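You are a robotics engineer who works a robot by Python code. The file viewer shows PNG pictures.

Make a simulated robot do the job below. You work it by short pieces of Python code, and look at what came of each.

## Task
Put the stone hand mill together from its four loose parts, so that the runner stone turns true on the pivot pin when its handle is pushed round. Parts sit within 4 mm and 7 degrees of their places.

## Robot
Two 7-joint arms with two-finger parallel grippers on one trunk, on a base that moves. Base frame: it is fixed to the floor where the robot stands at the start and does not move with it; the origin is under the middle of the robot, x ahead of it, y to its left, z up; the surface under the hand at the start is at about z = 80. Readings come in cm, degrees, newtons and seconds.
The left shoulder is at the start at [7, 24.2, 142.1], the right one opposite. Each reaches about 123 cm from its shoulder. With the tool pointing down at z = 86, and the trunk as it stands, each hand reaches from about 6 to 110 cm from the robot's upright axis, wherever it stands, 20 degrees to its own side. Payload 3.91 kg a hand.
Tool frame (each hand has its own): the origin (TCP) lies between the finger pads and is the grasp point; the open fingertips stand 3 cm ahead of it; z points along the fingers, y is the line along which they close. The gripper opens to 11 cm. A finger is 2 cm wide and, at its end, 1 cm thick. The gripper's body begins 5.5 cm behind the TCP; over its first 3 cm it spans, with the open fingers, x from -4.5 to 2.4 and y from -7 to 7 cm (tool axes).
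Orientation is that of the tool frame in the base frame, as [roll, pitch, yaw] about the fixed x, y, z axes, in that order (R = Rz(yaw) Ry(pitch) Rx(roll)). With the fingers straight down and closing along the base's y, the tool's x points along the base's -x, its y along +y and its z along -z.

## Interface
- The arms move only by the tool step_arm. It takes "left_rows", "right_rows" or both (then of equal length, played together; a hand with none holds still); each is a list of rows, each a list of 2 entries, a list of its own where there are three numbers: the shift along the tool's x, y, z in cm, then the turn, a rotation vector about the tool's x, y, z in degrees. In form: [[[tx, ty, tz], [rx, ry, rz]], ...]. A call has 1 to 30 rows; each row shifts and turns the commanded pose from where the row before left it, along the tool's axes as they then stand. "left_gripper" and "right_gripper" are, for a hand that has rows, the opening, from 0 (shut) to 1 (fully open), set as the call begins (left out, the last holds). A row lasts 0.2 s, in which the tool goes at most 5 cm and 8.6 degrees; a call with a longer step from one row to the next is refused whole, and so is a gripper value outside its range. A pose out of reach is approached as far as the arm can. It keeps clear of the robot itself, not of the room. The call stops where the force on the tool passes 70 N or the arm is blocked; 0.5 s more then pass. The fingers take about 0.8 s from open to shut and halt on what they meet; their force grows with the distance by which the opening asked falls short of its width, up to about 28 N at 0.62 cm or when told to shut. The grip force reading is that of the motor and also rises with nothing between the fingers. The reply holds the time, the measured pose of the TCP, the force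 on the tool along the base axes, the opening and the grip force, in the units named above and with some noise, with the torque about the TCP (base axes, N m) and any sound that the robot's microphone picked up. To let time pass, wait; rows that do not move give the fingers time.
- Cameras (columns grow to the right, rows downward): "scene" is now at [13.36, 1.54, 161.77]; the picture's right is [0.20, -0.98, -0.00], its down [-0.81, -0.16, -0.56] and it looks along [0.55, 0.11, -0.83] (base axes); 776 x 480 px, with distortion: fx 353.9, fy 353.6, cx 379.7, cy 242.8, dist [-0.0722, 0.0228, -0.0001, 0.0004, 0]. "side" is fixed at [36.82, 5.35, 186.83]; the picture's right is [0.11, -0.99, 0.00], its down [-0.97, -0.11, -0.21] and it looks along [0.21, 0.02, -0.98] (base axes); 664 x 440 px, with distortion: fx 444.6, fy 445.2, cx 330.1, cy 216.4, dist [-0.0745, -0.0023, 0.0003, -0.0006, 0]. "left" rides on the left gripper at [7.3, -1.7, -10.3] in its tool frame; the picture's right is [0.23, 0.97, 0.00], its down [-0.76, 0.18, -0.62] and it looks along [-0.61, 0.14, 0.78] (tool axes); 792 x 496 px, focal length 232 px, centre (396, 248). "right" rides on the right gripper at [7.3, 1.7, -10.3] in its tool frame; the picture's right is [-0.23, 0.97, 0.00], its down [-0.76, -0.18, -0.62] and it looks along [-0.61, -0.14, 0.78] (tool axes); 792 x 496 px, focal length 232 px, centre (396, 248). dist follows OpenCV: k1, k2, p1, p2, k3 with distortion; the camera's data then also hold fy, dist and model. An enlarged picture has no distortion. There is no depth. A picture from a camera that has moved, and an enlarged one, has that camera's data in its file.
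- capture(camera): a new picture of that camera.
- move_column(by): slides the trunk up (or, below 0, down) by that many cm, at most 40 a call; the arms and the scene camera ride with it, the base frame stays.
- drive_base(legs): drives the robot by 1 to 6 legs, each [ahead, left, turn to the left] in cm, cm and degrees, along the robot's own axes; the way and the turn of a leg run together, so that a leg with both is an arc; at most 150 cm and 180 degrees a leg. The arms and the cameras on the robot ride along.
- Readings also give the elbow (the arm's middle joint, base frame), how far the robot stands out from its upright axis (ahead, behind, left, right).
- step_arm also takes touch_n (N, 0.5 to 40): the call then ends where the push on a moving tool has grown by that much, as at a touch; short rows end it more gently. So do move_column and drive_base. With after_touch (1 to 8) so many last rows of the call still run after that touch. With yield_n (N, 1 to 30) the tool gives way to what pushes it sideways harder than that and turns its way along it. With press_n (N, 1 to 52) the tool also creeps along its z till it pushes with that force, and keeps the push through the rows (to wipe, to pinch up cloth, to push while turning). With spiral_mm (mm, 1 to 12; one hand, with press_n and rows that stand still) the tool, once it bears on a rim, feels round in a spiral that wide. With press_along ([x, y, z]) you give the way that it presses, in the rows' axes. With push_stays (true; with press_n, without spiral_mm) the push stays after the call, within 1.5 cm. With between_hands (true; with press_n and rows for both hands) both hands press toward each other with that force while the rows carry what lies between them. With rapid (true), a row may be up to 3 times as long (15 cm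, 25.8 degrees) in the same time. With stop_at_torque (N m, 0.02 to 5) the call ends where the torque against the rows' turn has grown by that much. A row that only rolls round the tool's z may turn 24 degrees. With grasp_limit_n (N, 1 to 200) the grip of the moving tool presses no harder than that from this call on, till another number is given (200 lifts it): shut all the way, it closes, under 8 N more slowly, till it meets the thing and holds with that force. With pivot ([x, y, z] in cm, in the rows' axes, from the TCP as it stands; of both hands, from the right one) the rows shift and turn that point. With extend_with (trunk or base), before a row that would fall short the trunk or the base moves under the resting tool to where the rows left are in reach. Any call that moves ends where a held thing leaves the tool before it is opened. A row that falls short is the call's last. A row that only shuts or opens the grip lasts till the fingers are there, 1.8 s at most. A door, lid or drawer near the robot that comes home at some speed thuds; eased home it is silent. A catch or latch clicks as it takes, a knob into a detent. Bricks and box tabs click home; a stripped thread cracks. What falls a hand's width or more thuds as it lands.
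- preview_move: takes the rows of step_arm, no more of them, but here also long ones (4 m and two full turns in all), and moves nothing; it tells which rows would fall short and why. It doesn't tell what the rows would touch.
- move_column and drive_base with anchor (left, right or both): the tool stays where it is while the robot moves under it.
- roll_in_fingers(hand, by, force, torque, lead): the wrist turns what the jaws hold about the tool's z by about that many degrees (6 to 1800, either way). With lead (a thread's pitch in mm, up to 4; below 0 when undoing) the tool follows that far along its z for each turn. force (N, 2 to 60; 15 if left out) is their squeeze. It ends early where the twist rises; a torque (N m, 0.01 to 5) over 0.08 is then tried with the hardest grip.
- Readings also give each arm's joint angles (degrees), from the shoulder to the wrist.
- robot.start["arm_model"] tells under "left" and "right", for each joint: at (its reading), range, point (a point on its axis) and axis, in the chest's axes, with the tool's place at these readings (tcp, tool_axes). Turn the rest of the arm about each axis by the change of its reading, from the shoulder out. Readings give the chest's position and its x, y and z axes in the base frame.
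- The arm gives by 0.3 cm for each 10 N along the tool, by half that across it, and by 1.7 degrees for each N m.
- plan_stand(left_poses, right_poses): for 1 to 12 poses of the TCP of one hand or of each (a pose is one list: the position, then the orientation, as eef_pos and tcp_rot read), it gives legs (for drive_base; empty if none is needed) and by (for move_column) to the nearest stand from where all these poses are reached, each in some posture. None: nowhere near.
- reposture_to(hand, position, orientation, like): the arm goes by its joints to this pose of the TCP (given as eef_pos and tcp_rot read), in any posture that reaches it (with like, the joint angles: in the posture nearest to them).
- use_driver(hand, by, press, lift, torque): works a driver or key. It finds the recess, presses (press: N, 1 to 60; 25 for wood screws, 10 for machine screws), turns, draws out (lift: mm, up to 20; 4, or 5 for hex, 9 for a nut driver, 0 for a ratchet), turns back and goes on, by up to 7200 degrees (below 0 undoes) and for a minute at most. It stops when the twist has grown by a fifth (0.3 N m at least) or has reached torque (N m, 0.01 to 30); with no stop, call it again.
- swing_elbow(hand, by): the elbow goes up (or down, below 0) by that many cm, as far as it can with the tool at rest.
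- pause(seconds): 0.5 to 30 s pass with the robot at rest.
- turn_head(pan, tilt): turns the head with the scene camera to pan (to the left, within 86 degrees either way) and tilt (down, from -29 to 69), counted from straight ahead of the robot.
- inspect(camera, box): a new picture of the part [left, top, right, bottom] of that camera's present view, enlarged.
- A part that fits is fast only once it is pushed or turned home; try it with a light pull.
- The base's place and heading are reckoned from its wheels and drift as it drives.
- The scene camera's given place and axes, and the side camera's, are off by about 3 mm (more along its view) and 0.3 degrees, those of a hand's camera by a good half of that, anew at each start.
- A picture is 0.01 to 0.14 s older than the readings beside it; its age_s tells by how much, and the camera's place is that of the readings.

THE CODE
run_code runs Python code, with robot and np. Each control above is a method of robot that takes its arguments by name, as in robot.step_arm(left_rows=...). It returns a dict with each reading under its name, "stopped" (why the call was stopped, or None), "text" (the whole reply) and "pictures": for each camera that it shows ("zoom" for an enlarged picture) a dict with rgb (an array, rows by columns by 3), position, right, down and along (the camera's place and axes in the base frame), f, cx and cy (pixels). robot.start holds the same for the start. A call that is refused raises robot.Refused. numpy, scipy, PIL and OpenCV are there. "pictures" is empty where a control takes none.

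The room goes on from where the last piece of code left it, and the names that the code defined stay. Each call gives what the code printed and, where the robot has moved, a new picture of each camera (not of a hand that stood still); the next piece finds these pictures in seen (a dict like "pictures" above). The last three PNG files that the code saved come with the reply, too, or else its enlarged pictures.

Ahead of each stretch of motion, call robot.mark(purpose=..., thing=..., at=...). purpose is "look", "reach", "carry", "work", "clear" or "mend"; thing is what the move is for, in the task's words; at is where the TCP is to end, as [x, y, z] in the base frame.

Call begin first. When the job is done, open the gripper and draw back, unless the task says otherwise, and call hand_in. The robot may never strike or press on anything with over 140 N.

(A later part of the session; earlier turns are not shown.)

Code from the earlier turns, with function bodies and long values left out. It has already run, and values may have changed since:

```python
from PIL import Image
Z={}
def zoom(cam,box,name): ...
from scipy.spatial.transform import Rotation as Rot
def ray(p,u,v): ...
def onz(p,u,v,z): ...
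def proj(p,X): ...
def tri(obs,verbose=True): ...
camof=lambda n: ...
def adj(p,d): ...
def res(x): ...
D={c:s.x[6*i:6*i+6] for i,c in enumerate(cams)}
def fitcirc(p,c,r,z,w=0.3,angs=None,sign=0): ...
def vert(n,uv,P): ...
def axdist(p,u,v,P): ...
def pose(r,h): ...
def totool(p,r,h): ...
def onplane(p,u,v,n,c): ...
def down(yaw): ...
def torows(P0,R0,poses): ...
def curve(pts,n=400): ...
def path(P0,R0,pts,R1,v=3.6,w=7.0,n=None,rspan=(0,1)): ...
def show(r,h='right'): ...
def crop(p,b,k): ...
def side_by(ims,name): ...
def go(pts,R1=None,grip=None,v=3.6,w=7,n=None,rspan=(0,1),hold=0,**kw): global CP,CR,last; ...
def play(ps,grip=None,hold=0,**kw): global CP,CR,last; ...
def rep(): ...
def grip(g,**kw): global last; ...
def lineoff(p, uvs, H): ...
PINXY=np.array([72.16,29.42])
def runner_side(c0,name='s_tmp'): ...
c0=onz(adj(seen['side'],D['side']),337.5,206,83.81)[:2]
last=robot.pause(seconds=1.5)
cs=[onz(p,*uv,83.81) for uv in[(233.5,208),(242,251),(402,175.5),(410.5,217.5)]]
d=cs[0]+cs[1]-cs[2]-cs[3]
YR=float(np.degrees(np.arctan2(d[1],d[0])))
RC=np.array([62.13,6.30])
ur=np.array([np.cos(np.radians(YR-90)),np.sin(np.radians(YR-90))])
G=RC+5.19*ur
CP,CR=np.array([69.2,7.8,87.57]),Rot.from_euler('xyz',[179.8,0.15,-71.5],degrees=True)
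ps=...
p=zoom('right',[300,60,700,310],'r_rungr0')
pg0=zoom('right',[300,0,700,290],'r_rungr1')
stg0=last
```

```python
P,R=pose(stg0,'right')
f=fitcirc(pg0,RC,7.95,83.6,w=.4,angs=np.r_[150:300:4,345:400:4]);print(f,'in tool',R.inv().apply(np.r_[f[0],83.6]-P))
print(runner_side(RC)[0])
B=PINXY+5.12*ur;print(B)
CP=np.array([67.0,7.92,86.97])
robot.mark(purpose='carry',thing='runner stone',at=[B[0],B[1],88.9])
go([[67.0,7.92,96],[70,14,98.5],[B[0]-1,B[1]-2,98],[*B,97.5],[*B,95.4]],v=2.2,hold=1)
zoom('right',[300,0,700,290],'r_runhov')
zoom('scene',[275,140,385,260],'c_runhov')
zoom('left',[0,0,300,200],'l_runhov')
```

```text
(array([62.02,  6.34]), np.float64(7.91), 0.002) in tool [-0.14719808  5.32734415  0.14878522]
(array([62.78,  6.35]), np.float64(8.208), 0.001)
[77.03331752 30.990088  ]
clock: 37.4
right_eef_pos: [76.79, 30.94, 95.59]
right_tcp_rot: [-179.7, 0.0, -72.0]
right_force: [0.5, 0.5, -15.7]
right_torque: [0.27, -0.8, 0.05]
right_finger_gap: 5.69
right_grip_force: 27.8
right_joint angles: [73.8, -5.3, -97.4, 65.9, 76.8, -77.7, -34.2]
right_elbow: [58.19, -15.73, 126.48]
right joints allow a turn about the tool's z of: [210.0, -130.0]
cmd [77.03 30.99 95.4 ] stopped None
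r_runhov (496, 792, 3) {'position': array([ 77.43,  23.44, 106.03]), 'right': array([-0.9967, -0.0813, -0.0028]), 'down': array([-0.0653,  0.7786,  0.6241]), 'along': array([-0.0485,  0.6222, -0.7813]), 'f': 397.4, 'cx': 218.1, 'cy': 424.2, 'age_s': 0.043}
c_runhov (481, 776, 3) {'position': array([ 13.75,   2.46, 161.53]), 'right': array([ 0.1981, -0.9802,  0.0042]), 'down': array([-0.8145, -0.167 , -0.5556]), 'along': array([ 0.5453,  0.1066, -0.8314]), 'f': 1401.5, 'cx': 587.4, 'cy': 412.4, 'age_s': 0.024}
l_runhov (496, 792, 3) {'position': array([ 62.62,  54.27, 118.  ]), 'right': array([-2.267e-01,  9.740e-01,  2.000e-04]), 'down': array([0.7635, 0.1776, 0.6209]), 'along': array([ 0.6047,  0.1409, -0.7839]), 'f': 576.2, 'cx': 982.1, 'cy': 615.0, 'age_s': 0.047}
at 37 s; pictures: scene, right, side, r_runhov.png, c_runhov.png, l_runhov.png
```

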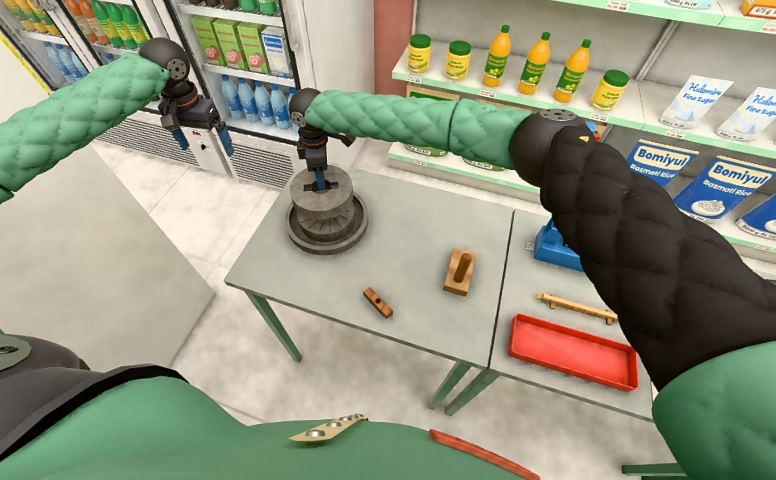

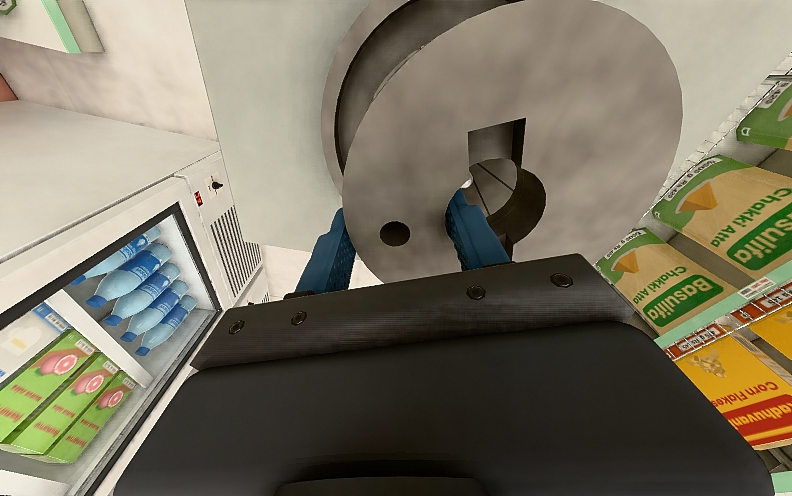

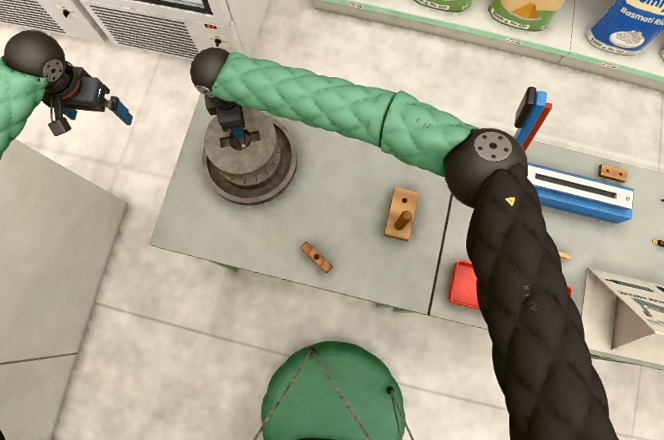

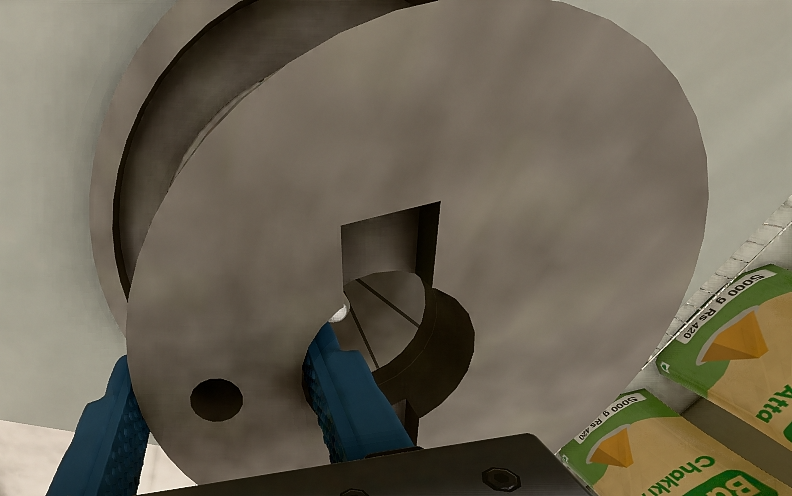

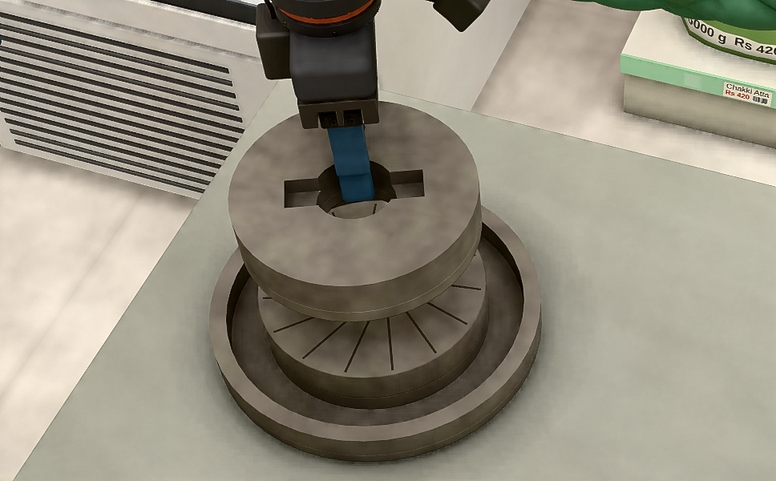

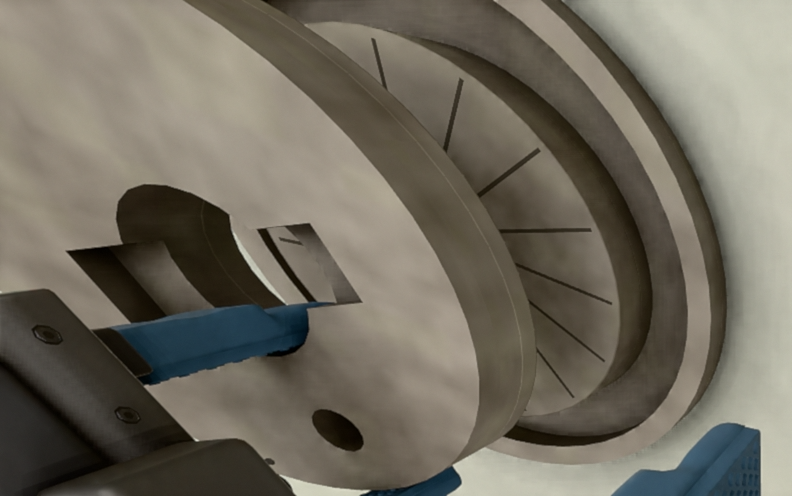

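```python
zoom('side',[195,100,305,210],'s_runhov')
A={n:adj(Z[n],D[camof(n)]) for n in Z}
cs=[tri([(A['c_runhov'],*a),(A['l_runhov'],*b)]) for a,b in[((284,181),(361,303)),((285,209),(310,223)),((424,196),(66,251))]]
print(cs); c=(cs[0][0]+cs[2][0])/2;print('centre',c)
for n,an in(('c_runhov',np.arange(40,330,4)),('s_runhov',np.arange(90,290,4)),('l_runhov',np.arange(10,170,4))):
    print(n,fitcirc(A[n],c,7.97,c[2],angs=an))
print('bed in scene',fitcirc(A['c_runhov'],PINXY,7.96,85.23,angs=np.arange(130,270,4)))
print('pin in hand cam',onz(Z['r_runhov'],337,312,90.67))
```

```text
s_runhov (441, 664, 3) {'position': array([ 36.82,   5.35, 186.83]), 'right': array([ 0.1131, -0.9936,  0.    ]), 'down': array([-0.9704, -0.1104, -0.2146]), 'along': array([ 0.2132,  0.0243, -0.9767]), 'f': 1759.4, 'cx': 652.1, 'cy': 465.6, 'age_s': 0.038}
[(array([71.56, 33.84, 95.33]), [0.05, 0.05]), (array([69.36, 33.08, 95.21]), [0.07, 0.07]), (array([72.12, 24.72, 95.26]), [0.08, 0.08])]
centre [71.84  29.28  95.295]
c_runhov (array([71.94, 29.3 ]), np.float64(8.007), 0.02)
s_runhov (array([71.87, 29.27]), np.float64(7.98), 0.01)
l_runhov (array([71.74, 29.25]), np.float64(8.045), 0.009)
bed in scene (array([72.2 , 29.44]), np.float64(7.964), 0.007)
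pin in hand cam [72.16858431 29.49924642 90.67      ]
at 37 s; pictures: s_runhov.png
```

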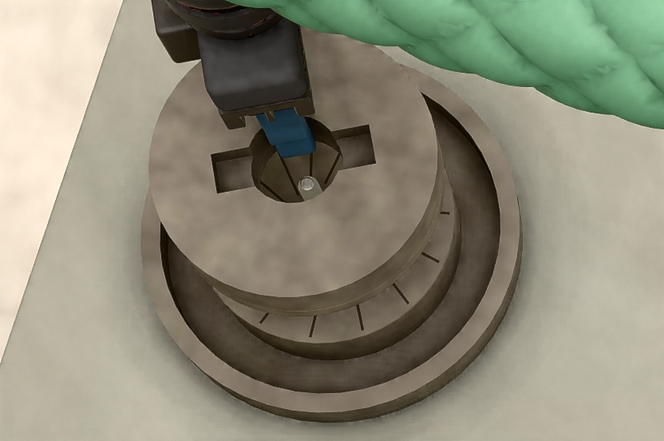

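```python
B2=CP[:2]+[0.33,0.15]
ps=[(np.r_[CP[:2]+(B2-CP[:2])*k,z],CR) for k,z in[(.5,95.15),(1,94.7)]]+[(np.r_[B2,z],CR) for z in (94.2,93.7,93.2,92.7,92.2,91.8,91.5,91.35)]
play(ps,touch_n=6)
zoom('right',[400,90,620,280],'r_runlow')
zoom('side',[195,100,305,210],'s_runlow')
zoom('scene',[275,150,375,255],'c_runlow')
zoom('left',[0,0,300,200],'l_runlow')
```

```text
clock: 39.8
right_eef_pos: [77.29, 31.03, 91.51]
right_tcp_rot: [-179.7, 0.0, -72.0]
right_force: [-0.2, -0.2, -15.4]
right_torque: [0.25, -0.8, 0.0]
right_finger_gap: 5.69
right_grip_force: 27.7
right_joint angles: [71.4, -6.6, -98.4, 61.7, 75.6, -75.4, -36.3]
right_elbow: [57.28, -14.15, 124.3]
right joints allow a turn about the tool's z of: [230.0, -130.0]
cmd [77.36 31.14 91.35] stopped None
r_runlow (496, 792, 3) {'position': array([ 77.77,  23.46, 101.73]), 'right': array([-0.9966, -0.0827, -0.0032]), 'down': array([-0.0666,  0.7779,  0.6248]), 'along': array([-0.0492,  0.6228, -0.7808]), 'f': 606.6, 'cx': 98.4, 'cy': 412.5, 'age_s': 0.051}
s_runlow (441, 664, 3) {'position': array([ 36.82,   5.35, 186.83]), 'right': array([ 0.1131, -0.9936,  0.    ]), 'down': array([-0.9704, -0.1104, -0.2146]), 'along': array([ 0.2132,  0.0243, -0.9767]), 'f': 1759.4, 'cx': 652.1, 'cy': 465.6, 'age_s': 0.045}
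c_runlow (481, 776, 3) {'position': array([ 13.75,   2.48, 161.49]), 'right': array([ 0.1981, -0.9802,  0.0043]), 'down': array([-0.8145, -0.167 , -0.5556]), 'along': array([ 0.5453,  0.1066, -0.8314]), 'f': 1603.5, 'cx': 638.4, 'cy': 425.3, 'age_s': 0.032}
l_runlow (496, 792, 3) {'position': array([ 62.62,  54.28, 117.99]), 'right': array([-2.267e-01,  9.740e-01,  2.000e-04]), 'down': array([0.7635, 0.1776, 0.6208]), 'along': array([ 0.6046,  0.141 , -0.7839]), 'f': 576.2, 'cx': 982.1, 'cy': 615.0, 'age_s': 0.054}
at 40 s; pictures: scene, right, side, s_runlow.png, c_runlow.png, l_runlow.png
```

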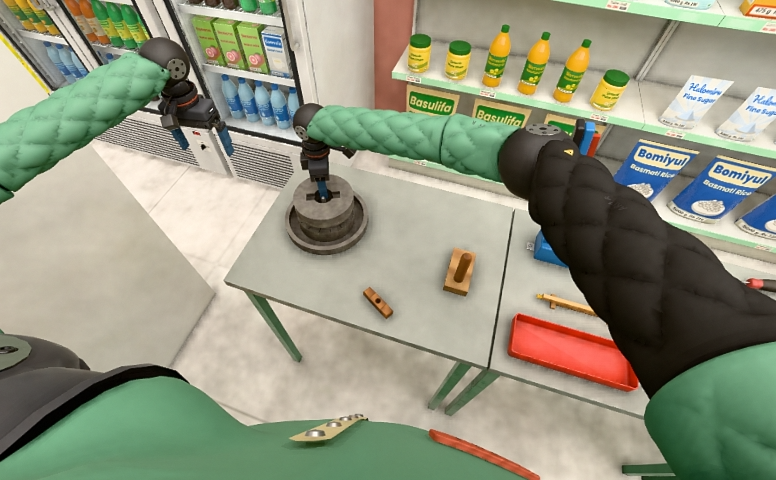

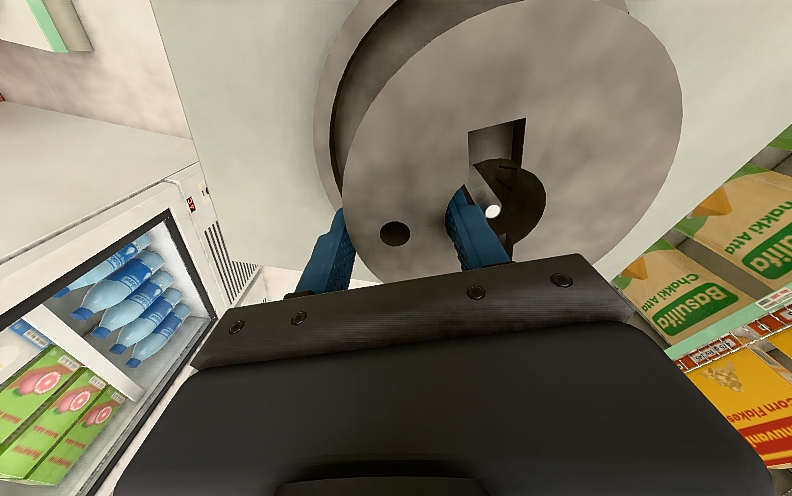

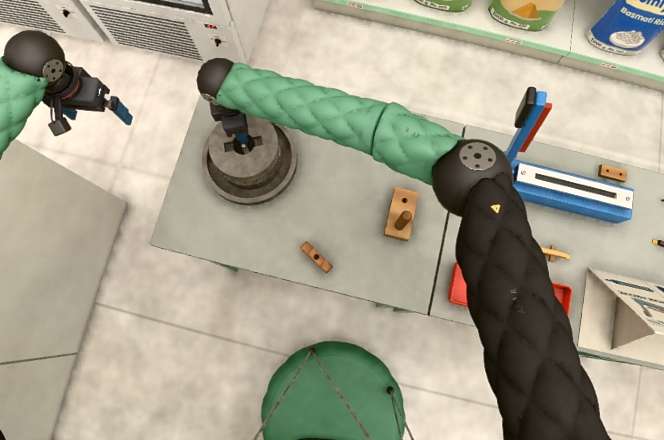

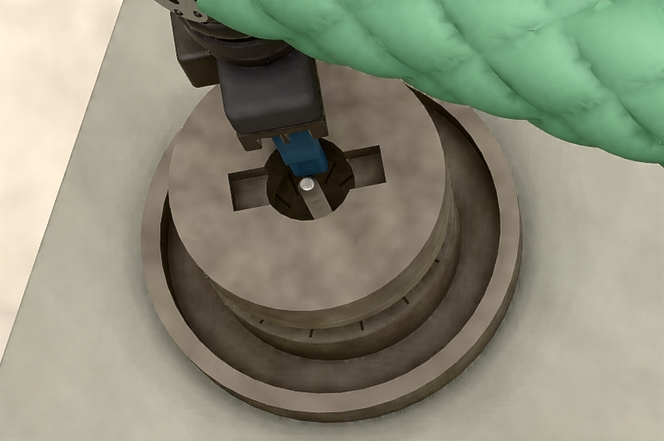

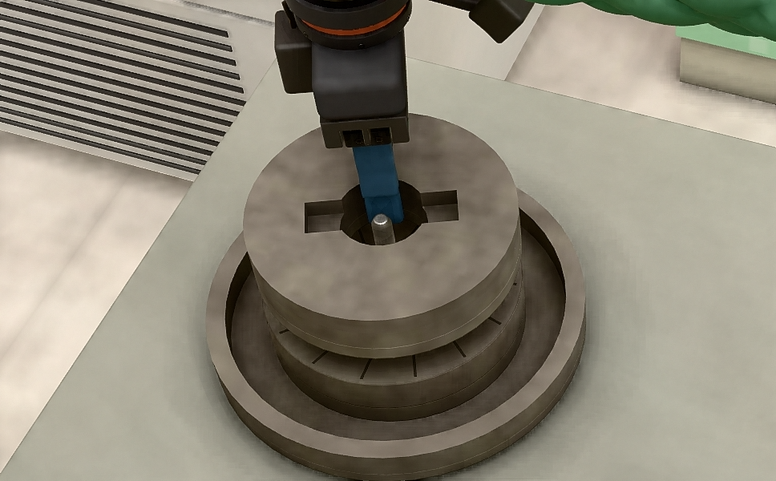

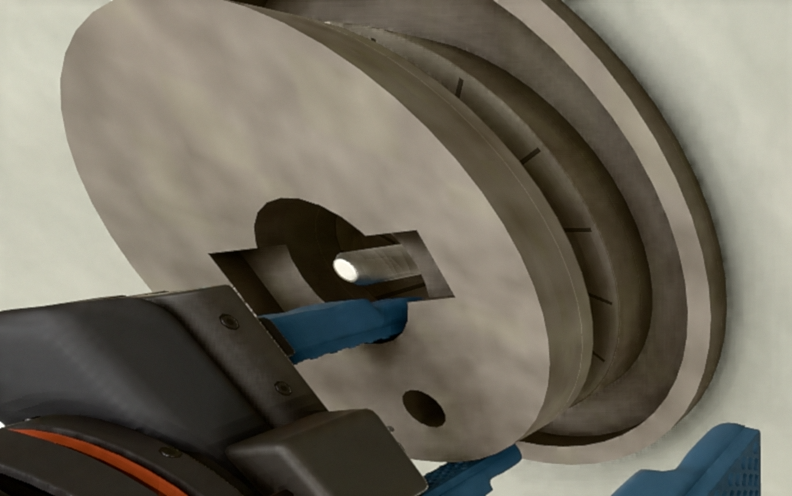

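```python
A={n:adj(Z[n],D[camof(n)]) for n in Z}
T=lambda *o:tri([(A[n],u,v) for n,u,v in o])
ca=T(('s_runlow',228.5,174),('c_runlow',304.5,203),('l_runlow',455,298))
cb=T(('s_runlow',233.5,211),('c_runlow',305.5,233.5),('l_runlow',416,230.5))
cd=T(('s_runlow',386,182),('c_runlow',458,220),('l_runlow',208.5,253.5))
pt=T(('s_runlow',306.5,183.5),('c_runlow',380.5,218.5),('l_runlow',345,270))
print(ca,cb,cd,pt);c=(ca[0]+cd[0])/2;print('centre',c,'minus pin',c-pt[0])
print(fitcirc(A['s_runlow'],c,7.97,c[2],angs=np.arange(70,290,4)),fitcirc(A['c_runlow'],c,7.97,c[2],angs=np.arange(40,330,4)))
print('hand cam: pin',onz(seen['right'],493,211.5,90.5),fitcirc(seen['right'],c,7.95,91.15,w=.4,angs=np.r_[150:300:4,345:400:4]))
```

```text
(array([72.11, 33.96, 91.12]), [0.04, 0.06, 0.06]) (array([69.89, 33.24, 91.12]), [0.03, 0.06, 0.08]) (array([72.64, 24.85, 91.09]), [0.04, 0.06, 0.08]) (array([72.21, 29.49, 90.63]), [0.01, 0.08, 0.09])
centre [72.375 29.405 91.105] minus pin [ 0.165 -0.085  0.475]
(array([72.4 , 29.42]), np.float64(7.99), 0.01) (array([72.47, 29.45]), np.float64(8.007), 0.021)
hand cam: pin [71.96909254 29.40638333 90.5       ] (array([72.25, 29.26]), np.float64(7.829), 0.0)
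at 40 s; pictures: none, as the robot has not moved
```

```python
B3=CP[:2]+[-0.14,0.06]
ps=[(np.r_[B3,z],CR) for z in np.r_[91.1,90.7,90.3,89.9,89.55,np.arange(89.3,88.2,-0.15)]]
play(ps,touch_n=13)
zoom('right',[400,90,620,280],'r_rundn')
zoom('side',[195,100,305,210],'s_rundn')
zoom('scene',[275,150,375,255],'c_rundn')
zoom('left',[0,0,300,200],'l_rundn')
```

```text
clock: 43.0
right_eef_pos: [77.21, 31.15, 88.79]
right_tcp_rot: [179.9, 0.0, -72.1]
right_force: [-0.4, 0.6, -15.4]
right_torque: [0.27, -0.83, -0.03]
right_finger_gap: 5.69
right_grip_force: 28.0
right_joint angles: [69.9, -7.5, -99.0, 59.5, 75.0, -74.3, -37.2]
right_elbow: [56.48, -13.65, 122.92]
right joints allow a turn about the tool's z of: [220.0, -130.0]
stopped in row 13 (right hand): the force on the tool changed by as much as was asked; the commanded pose now lies on the row's line, as far along as the tool got
cmd [77.21 31.15 88.79] stopped stopped in row 13 (right hand): the force on the tool changed by as much as was asked; the commanded pose now lies on the row's line, as far along as the tool got
r_rundn (496, 792, 3) {'position': array([77.76, 23.77, 99.31]), 'right': array([-0.9964, -0.0849,  0.0012]), 'down': array([-0.0657,  0.7798,  0.6227]), 'along': array([-0.0537,  0.6203, -0.7825]), 'f': 606.6, 'cx': 98.4, 'cy': 412.5, 'age_s': 0.034}
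s_rundn (441, 664, 3) {'position': array([ 36.82,   5.35, 186.83]), 'right': array([ 0.1131, -0.9936,  0.    ]), 'down': array([-0.9704, -0.1104, -0.2146]), 'along': array([ 0.2132,  0.0243, -0.9767]), 'f': 1759.4, 'cx': 652.1, 'cy': 465.6, 'age_s': 0.029}
c_rundn (481, 776, 3) {'position': array([ 13.76,   2.47, 161.45]), 'right': array([ 0.198 , -0.9802,  0.0042]), 'down': array([-0.8146, -0.167 , -0.5555]), 'along': array([ 0.5452,  0.1066, -0.8315]), 'f': 1603.5, 'cx': 638.4, 'cy': 425.3, 'age_s': 0.049}
l_rundn (496, 792, 3) {'position': array([ 62.67,  54.27, 117.97]), 'right': array([-2.266e-01,  9.740e-01,  3.000e-04]), 'down': array([0.7637, 0.1775, 0.6206]), 'along': array([ 0.6044,  0.1409, -0.7841]), 'f': 576.2, 'cx': 982.1, 'cy': 615.0, 'age_s': 0.038}
at 43 s; pictures: scene, right, side, s_rundn.png, c_rundn.png, l_rundn.png
```

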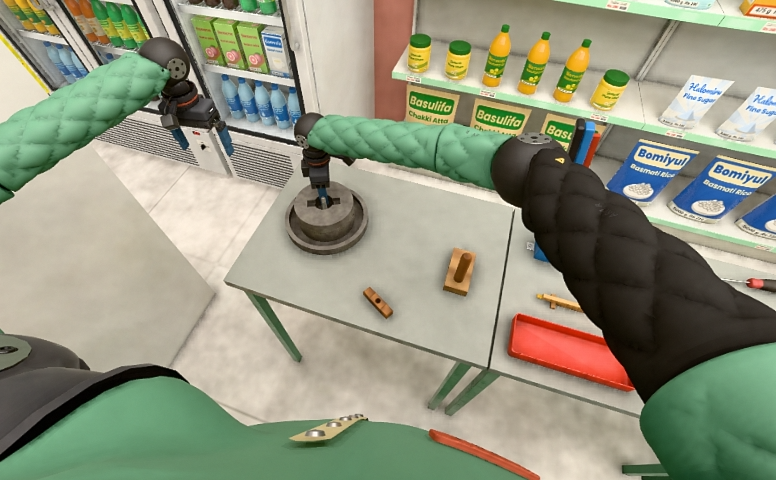

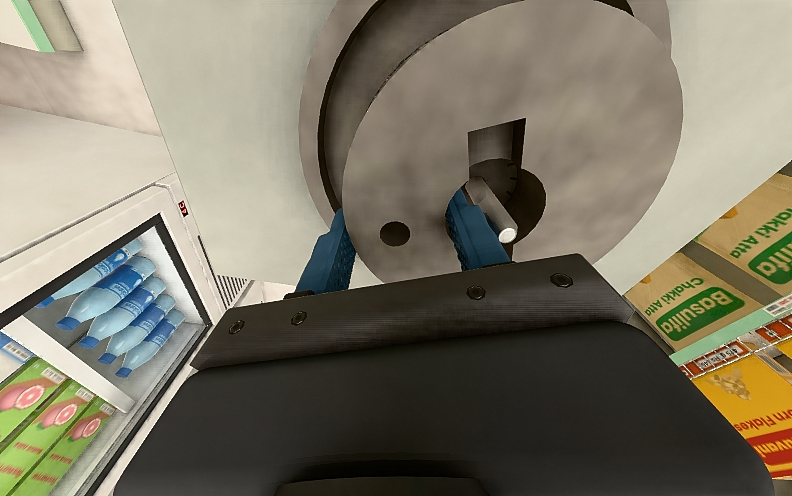

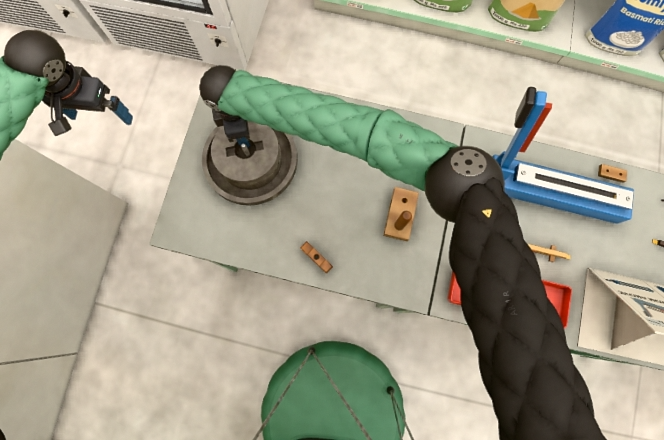

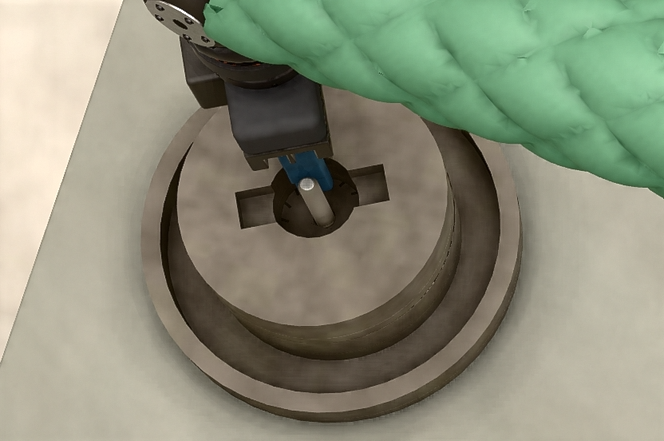

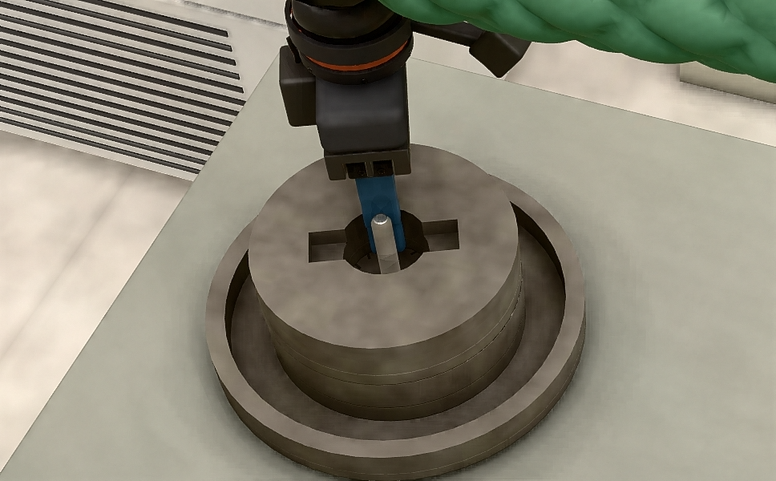

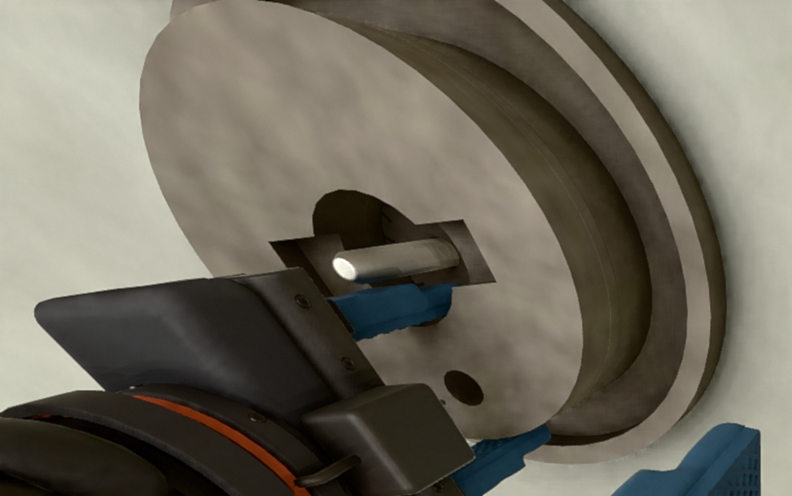

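```python
A={n:adj(Z[n],D[camof(n)]) for n in Z}
ca=T(('s_rundn',235.5,192.5),('c_rundn',308.5,232.5),('l_rundn',497,282.5))
cb=T(('s_rundn',240.5,228.5),('c_rundn',309.5,263),('l_rundn',463,220))
cd=T(('s_rundn',389,200),('c_rundn',459.5,248.5),('l_rundn',269,242))
pt=T(('s_rundn',306.5,184),('c_rundn',381,218.5),('l_rundn',344.5,268.5))
print(ca,cb,cd,pt);c=(ca[0]+cd[0])/2;print('centre',c,'minus pin',c-pt[0])
print(fitcirc(A['s_rundn'],c,7.97,c[2],angs=np.arange(70,290,4)),fitcirc(A['c_rundn'],c,7.97,c[2],angs=np.arange(40,330,4)))
```

```text
(array([71.93, 34.1 , 88.61]), [0.03, 0.07, 0.08]) (array([69.72, 33.38, 88.62]), [0.04, 0.06, 0.07]) (array([72.48, 24.98, 88.64]), [0.01, 0.08, 0.08]) (array([72.2 , 29.47, 90.6 ]), [0.01, 0.1, 0.09])
centre [72.205 29.54  88.625] minus pin [ 0.005  0.07  -1.975]
(array([72.23, 29.55]), np.float64(7.979), 0.01) (array([72.3 , 29.57]), np.float64(7.983), 0.009)
at 43 s; pictures: none, as the robot has not moved
```

```python
robot.mark(purpose='clear',thing='runner stone',at=[77.2,31.15,95])
grip(0.552)
CP=np.array([77.21,31.16,88.82]);CR=down(107.9)
o=CP[:2]+0.04*ur
ps=[(np.r_[o,z],CR) for z in (89.1,89.6,90.4,91.4,92.6,94.0)]
RY=np.array([49.64,10.0]);YY=52.2
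C=curve([[*o,94.0],[*o,98.5],[70,26,99],[52,12.5,96],[*RY,93],[*RY,87.6]])
s=np.r_[0,np.cumsum(np.linalg.norm(np.diff(C,axis=0),axis=1))]
steps=np.array([1.8,2.4,3,3.6]+[4]*6+[3.4,2.7,2,1.3,.7,.25]);u=np.cumsum(steps)/steps.sum();print(s[-1],steps.sum())
ps2=[(np.array([np.interp(k*s[-1],s,C[:,i]) for i in range(3)]),down(107.9+(YY-107.9)*np.clip((k-.05)/.88,0,1))) for k in u]
print(robot.preview_move(right_rows=torows(CP,CR,ps+ps2))['text'])
robot.mark(purpose='reach',thing='rynd (wooden crossbar)',at=[RY[0],RY[1],83.8])
play(ps+ps2)
p=zoom('right',[290,90,510,270],'r_rypre')
zoom('side',[195,100,305,210],'s_run3')
zoom('scene',[275,150,375,255],'c_run3')
zoom('left',[0,0,300,200],'l_run3')
Image.fromarray(p['rgb']).save('r_rypre.png')
```

```text
clock: 44.0
right_eef_pos: [77.18, 31.13, 88.75]
right_tcp_rot: [179.8, 0.0, -72.1]
right_force: [-0.4, 0.2, 0.3]
right_mean force: [1.26, 0.63, -2.9]
right_torque: [-0.01, -0.02, -0.03]
right_finger_gap: 6.05
right_grip_force: 0.1
right_joint angles: [69.7, -7.7, -98.9, 59.0, 75.1, -74.4, -37.6]
right_elbow: [56.52, -13.35, 122.7]
right joints allow a turn about the tool's z of: [220.0, -130.0]
cmd [77.21 31.15 88.79] stopped None
42.720869632567656 45.15
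every row is in reach
clock: 49.5
right_eef_pos: [49.58, 10.0, 87.6]
right_tcp_rot: [-179.9, 0.1, -127.7]
right_force: [0.0, -0.6, -0.5]
right_torque: [0.05, -0.02, 0.01]
right_finger_gap: 6.09
right_grip_force: 0.1
right_joint angles: [61.9, 20.1, -102.4, 112.6, 56.2, -81.2, 45.9]
right_elbow: [52.36, -39.5, 116.54]
right joints allow a turn about the tool's z of: [180.0, -240.0]
cmd [49.64 10.   87.6 ] stopped None
r_rypre (496, 792, 3) {'position': array([43.81,  5.24, 97.94]), 'right': array([-0.6296,  0.7769, -0.002 ]), 'down': array([0.6061, 0.4929, 0.6243]), 'along': array([ 0.486 ,  0.3918, -0.7812]), 'f': 640.3, 'cx': 385.0, 'cy': 435.4, 'age_s': 0.032}
s_run3 (441, 664, 3) {'position': array([ 36.82,   5.35, 186.83]), 'right': array([ 0.1131, -0.9936,  0.    ]), 'down': array([-0.9704, -0.1104, -0.2146]), 'along': array([ 0.2132,  0.0243, -0.9767]), 'f': 1759.4, 'cx': 652.1, 'cy': 465.6, 'age_s': 0.026}
c_run3 (481, 776, 3) {'position': array([ 13.35,   2.06, 161.52]), 'right': array([ 0.1981, -0.9802,  0.0023]), 'down': array([-0.8131, -0.1656, -0.558 ]), 'along': array([ 0.5474,  0.1087, -0.8298]), 'f': 1603.5, 'cx': 638.4, 'cy': 425.3, 'age_s': 0.046}
l_run3 (496, 792, 3) {'position': array([ 62.63,  54.08, 117.92]), 'right': array([-0.2264,  0.974 , -0.0011]), 'down': array([0.763 , 0.1781, 0.6215]), 'along': array([ 0.6056,  0.1399, -0.7835]), 'f': 576.2, 'cx': 982.1, 'cy': 615.0, 'age_s': 0.035}
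at 49 s; pictures: scene, right, side, c_run3.png, l_run3.png, r_rypre.png
```

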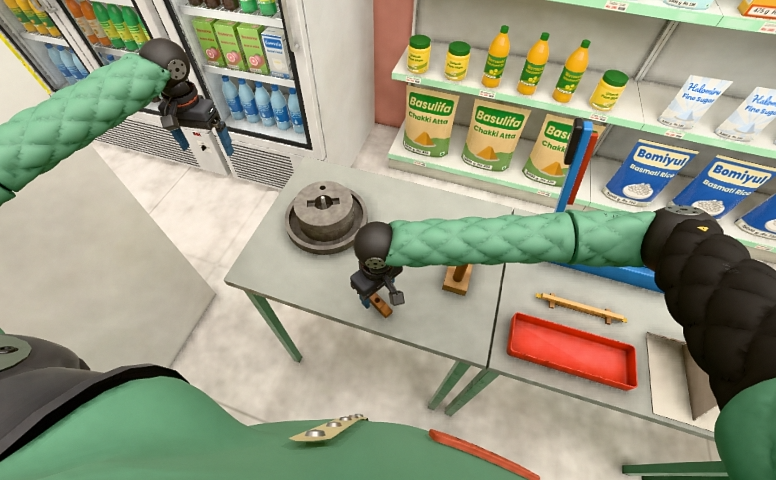

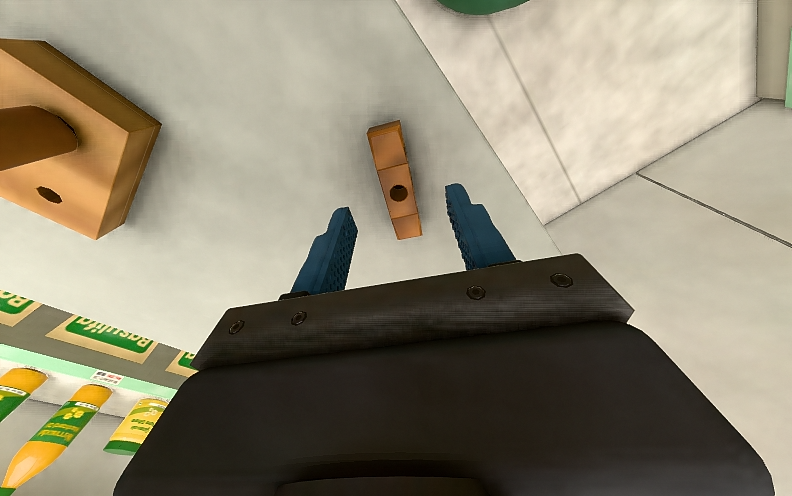

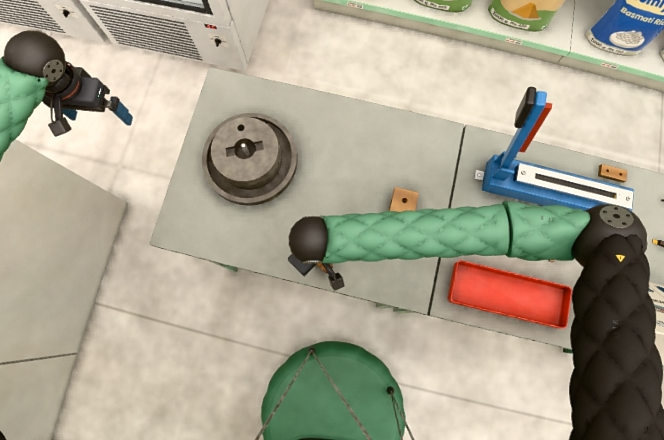

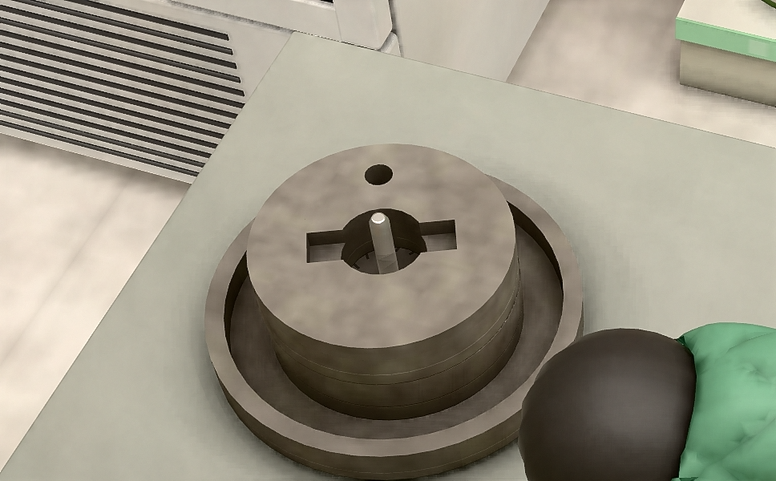

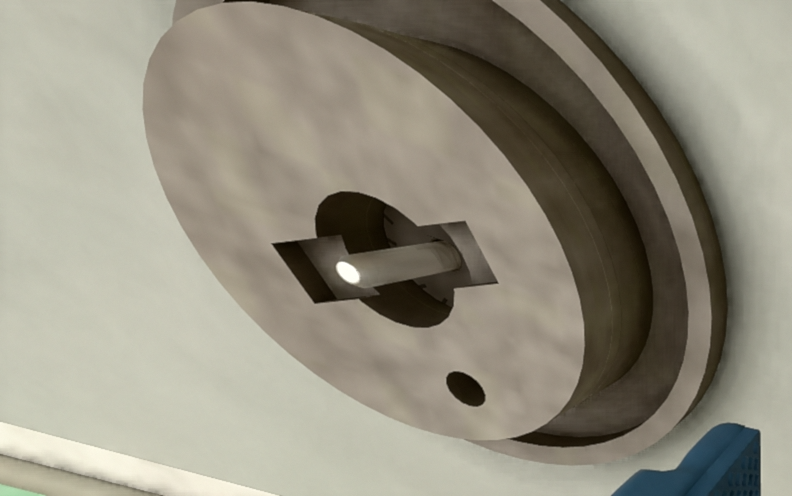

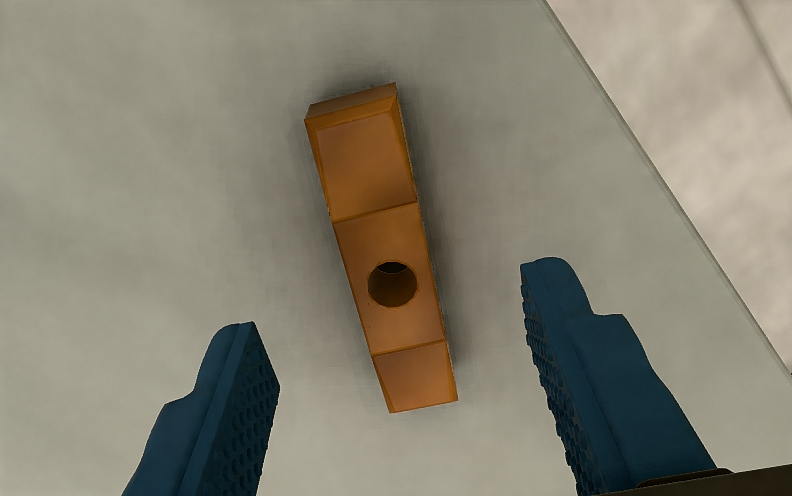

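```python
A={n:adj(Z[n],D[camof(n)]) for n in Z}
ax=np.array([np.cos(np.radians(YY)),np.sin(np.radians(YY)),0]);ay=np.array([-ax[1],ax[0],0]);O=np.array([49.64,10.01,0])
loc=lambda P:np.round([(P-O)@ax,(P-O)@ay,P[2]],2)
p=A['r_rynd']
for nm,uv in[('junc top',(471,304)),('junc bot',(339,304)),('end bot',(347,433)),('end top side',(438,442)),('junc2 top',(503,22)),('junc2 bot',(355,47))]:
    print(nm,loc(onplane(p,*uv,ay,O@ay-1.07)))
print('end top',loc(onz(p,470,428,82.3)),loc(onz(p,616,351,82.3)))
p=Z['r_rypre'];P,R=pose(last,'right')
f=fitcirc(p,RY,.66,82.2,w=.3);print(f,'in tool',R.inv().apply(np.r_[f[0],82.2]-P))
for uv in[(332,222),(418,201),(371,355),(445,339),(304,120),(399,95),(390,413),(458,400)]: print(uv,R.inv().apply(onz(p,*uv,82.2)-P).round(2))
print('side: runner',fitcirc(A['s_run3'],PINXY,7.97,88.63),'eye',fitcirc(A['s_run3'],PINXY,2.57,88.63),'hole',fitcirc(A['s_run3'],PINXY+5.38*ur,.86,88.63),'pin',fitcirc(A['s_run3'],PINXY,.38,90.6,w=.2))
cs=[onz(A['l_run3'],*uv,88.63) for uv in[(498.5,283),(465.5,221),(315.5,303.5),(271.5,243.5)]]
d=cs[0]+cs[1]-cs[2]-cs[3];print(np.degrees(np.arctan2(d[1],d[0])),np.mean(cs,0),onz(A['l_run3'],348,272,90.6))
cs=[onz(A['c_run3'],*uv,88.63) for uv in[(306,233),(307,263.5),(455,220),(456.5,248.5)]]
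d=cs[0]+cs[1]-cs[2]-cs[3];print(np.degrees(np.arctan2(d[1],d[0])),np.mean(cs,0),onz(A['c_run3'],378,217.5,90.6))
zoom('right',[350,105,440,195],'r_ryend')
```

```text
junc top [ 1.93 -1.07 82.13]
junc bot [ 1.95 -1.07 79.97]
end bot [ 4.28 -1.07 80.27]
end top side [ 4.27 -1.07 81.87]
junc2 top [-1.99 -1.07 82.09]
junc2 bot [-2.01 -1.07 79.98]
end top [ 4.   -1.03 82.3 ] [ 3.99  0.79 82.3 ]
(array([49.52, 10.06]), np.float64(0.654), 0.001) in tool [-1.35699997e-03  9.35896979e-02  5.39985547e+00]
(332, 222) [ 1.98 -0.98  5.4 ]
(418, 201) [2.   1.2  5.39]
(371, 355) [-1.97 -0.97  5.41]
(445, 339) [-1.94  1.18  5.4 ]
(304, 120) [ 4.36 -0.94  5.39]
(399, 95) [4.37 1.25 5.39]
(390, 413) [-4.11 -0.91  5.41]
(458, 400) [-4.1   1.2   5.41]
side: runner (array([72.19, 29.55]), np.float64(7.982), 0.009) eye (array([72.19, 29.55]), np.float64(2.574), 0.01) hole (array([77.32, 31.24]), np.float64(0.861), 0.009) pin (array([72.27, 29.5 ]), np.float64(0.4), 0.008)
108.3974473147787 [72.1406429  29.46479275 88.63      ] [72.20294949 29.41674463 90.6       ]
108.40374661128519 [72.23340619 29.54706057 88.63      ] [72.36457215 29.52144747 90.6       ]
r_ryend (496, 792, 3) {'position': array([43.81,  5.24, 97.94]), 'right': array([-0.6296,  0.7769, -0.002 ]), 'down': array([0.6061, 0.4929, 0.6243]), 'along': array([ 0.486 ,  0.3918, -0.7812]), 'f': 1280.6, 'cx': 401.5, 'cy': 788.1, 'age_s': 0.032}
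at 49 s; pictures: r_ryend.png
```

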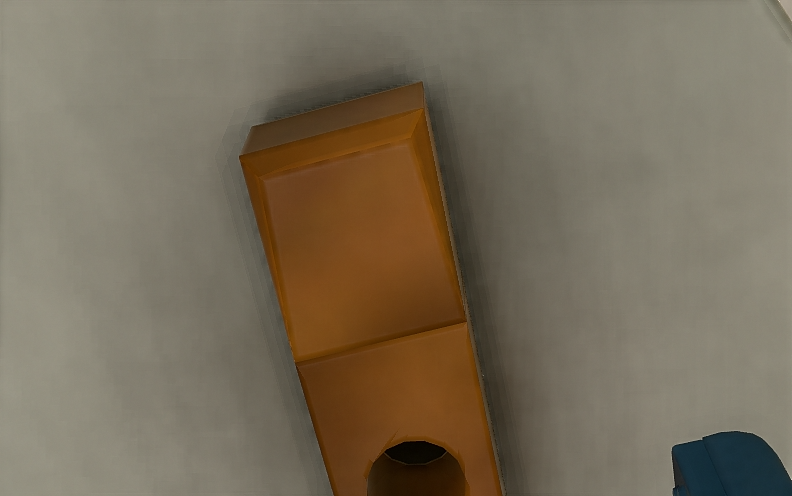

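```python
go([[49.66,9.97,83.7]],grip=0.33,v=1.2)
grip(0)
p=zoom('right',[290,90,510,290],'r_rygr');stry=last
robot.mark(purpose='carry',thing='rynd (wooden crossbar)',at=[72.2,29.45,91.0])
go([[49.66,9.97,92],[53,13,97],[69,26.5,98],[72.2,29.45,98],[72.2,29.45,95.3]],down(108.4),rspan=(0.1,0.92))
zoom('right',[290,90,510,290],'r_ryhov')
zoom('scene',[290,160,360,235],'c_ryhov')
zoom('left',[30,20,230,170],'l_ryhov')
zoom('side',[205,110,285,185],'s_ryhov')
for n in('r_ryhov','c_ryhov','l_ryhov'): Image.fromarray(Z[n]['rgb']).save(n+'.png')
```

```text
clock: 51.0
right_eef_pos: [49.67, 9.92, 83.71]
right_tcp_rot: [180.0, 0.0, -127.6]
right_force: [0.2, -0.6, -1.0]
right_torque: [0.01, 0.02, 0.01]
right_finger_gap: 3.67
right_grip_force: 0.1
right_joint angles: [59.6, 19.7, -103.5, 109.4, 53.9, -79.0, 44.6]
right_elbow: [51.38, -38.82, 114.72]
right joints allow a turn about the tool's z of: [190.0, -240.0]
cmd [49.66  9.97 83.7 ] stopped None
clock: 51.5
right_eef_pos: [49.71, 9.88, 83.67]
right_tcp_rot: [180.0, -0.1, -127.7]
right_force: [-0.5, -0.5, 0.9]
right_mean force: [-0.13, 0.09, -0.55]
right_torque: [-0.04, 0.01, 0.0]
right_finger_gap: 2.11
right_grip_force: 28.4
right_joint angles: [59.6, 19.7, -103.5, 109.3, 54.0, -79.0, 44.5]
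right_elbow: [51.38, -38.82, 114.72]
right joints allow a turn about the tool's z of: [190.0, -240.0]
cmd [49.66  9.97 83.7 ] stopped None
r_rygr (496, 792, 3) {'position': array([43.92,  5.16, 94.05]), 'right': array([-0.6306,  0.7762, -0.0011]), 'down': array([0.6065, 0.4938, 0.6232]), 'along': array([ 0.4842,  0.3922, -0.7821]), 'f': 576.2, 'cx': 386.1, 'cy': 391.8, 'age_s': 0.055}
clock: 55.0
right_eef_pos: [72.21, 29.45, 95.41]
right_tcp_rot: [-179.6, -0.3, -71.9]
right_force: [0.0, -0.2, -0.1]
right_torque: [0.04, -0.01, -0.01]
right_finger_gap: 2.11
right_grip_force: 27.9
right_joint angles: [73.9, -2.3, -98.6, 74.6, 75.4, -78.1, -28.3]
right_elbow: [58.55, -18.41, 126.08]
right joints allow a turn about the tool's z of: [220.0, -140.0]
cmd [72.2  29.45 95.3 ] stopped None
r_ryhov (496, 792, 3) {'position': array([ 72.53,  22.2 , 105.75]), 'right': array([-0.9961, -0.0884, -0.0071]), 'down': array([-0.0738,  0.7809,  0.6203]), 'along': array([-0.0493,  0.6183, -0.7843]), 'f': 576.2, 'cx': 386.1, 'cy': 391.8, 'age_s': 0.033}
c_ryhov (481, 776, 3) {'position': array([ 13.52,   2.33, 161.28]), 'right': array([ 0.1981, -0.9802,  0.0037]), 'down': array([-0.8137, -0.1665, -0.5569]), 'along': array([ 0.5465,  0.1074, -0.8306]), 'f': 2247.9, 'cx': 738.0, 'cy': 530.6, 'age_s': 0.047}
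l_ryhov (496, 792, 3) {'position': array([ 62.62,  54.06, 117.93]), 'right': array([-2.264e-01,  9.740e-01, -9.000e-04]), 'down': array([0.7629, 0.1779, 0.6216]), 'along': array([ 0.6056,  0.14  , -0.7834]), 'f': 768.3, 'cx': 1275.6, 'cy': 753.9, 'age_s': 0.037}
s_ryhov (441, 664, 3) {'position': array([ 36.82,   5.35, 186.83]), 'right': array([ 0.1131, -0.9936,  0.    ]), 'down': array([-0.9704, -0.1104, -0.2146]), 'along': array([ 0.2132,  0.0243, -0.9767]), 'f': 2579.9, 'cx': 829.3, 'cy': 622.8, 'age_s': 0.027}
at 55 s; pictures: scene, right, side, r_ryhov.png, c_ryhov.png, l_ryhov.png
```

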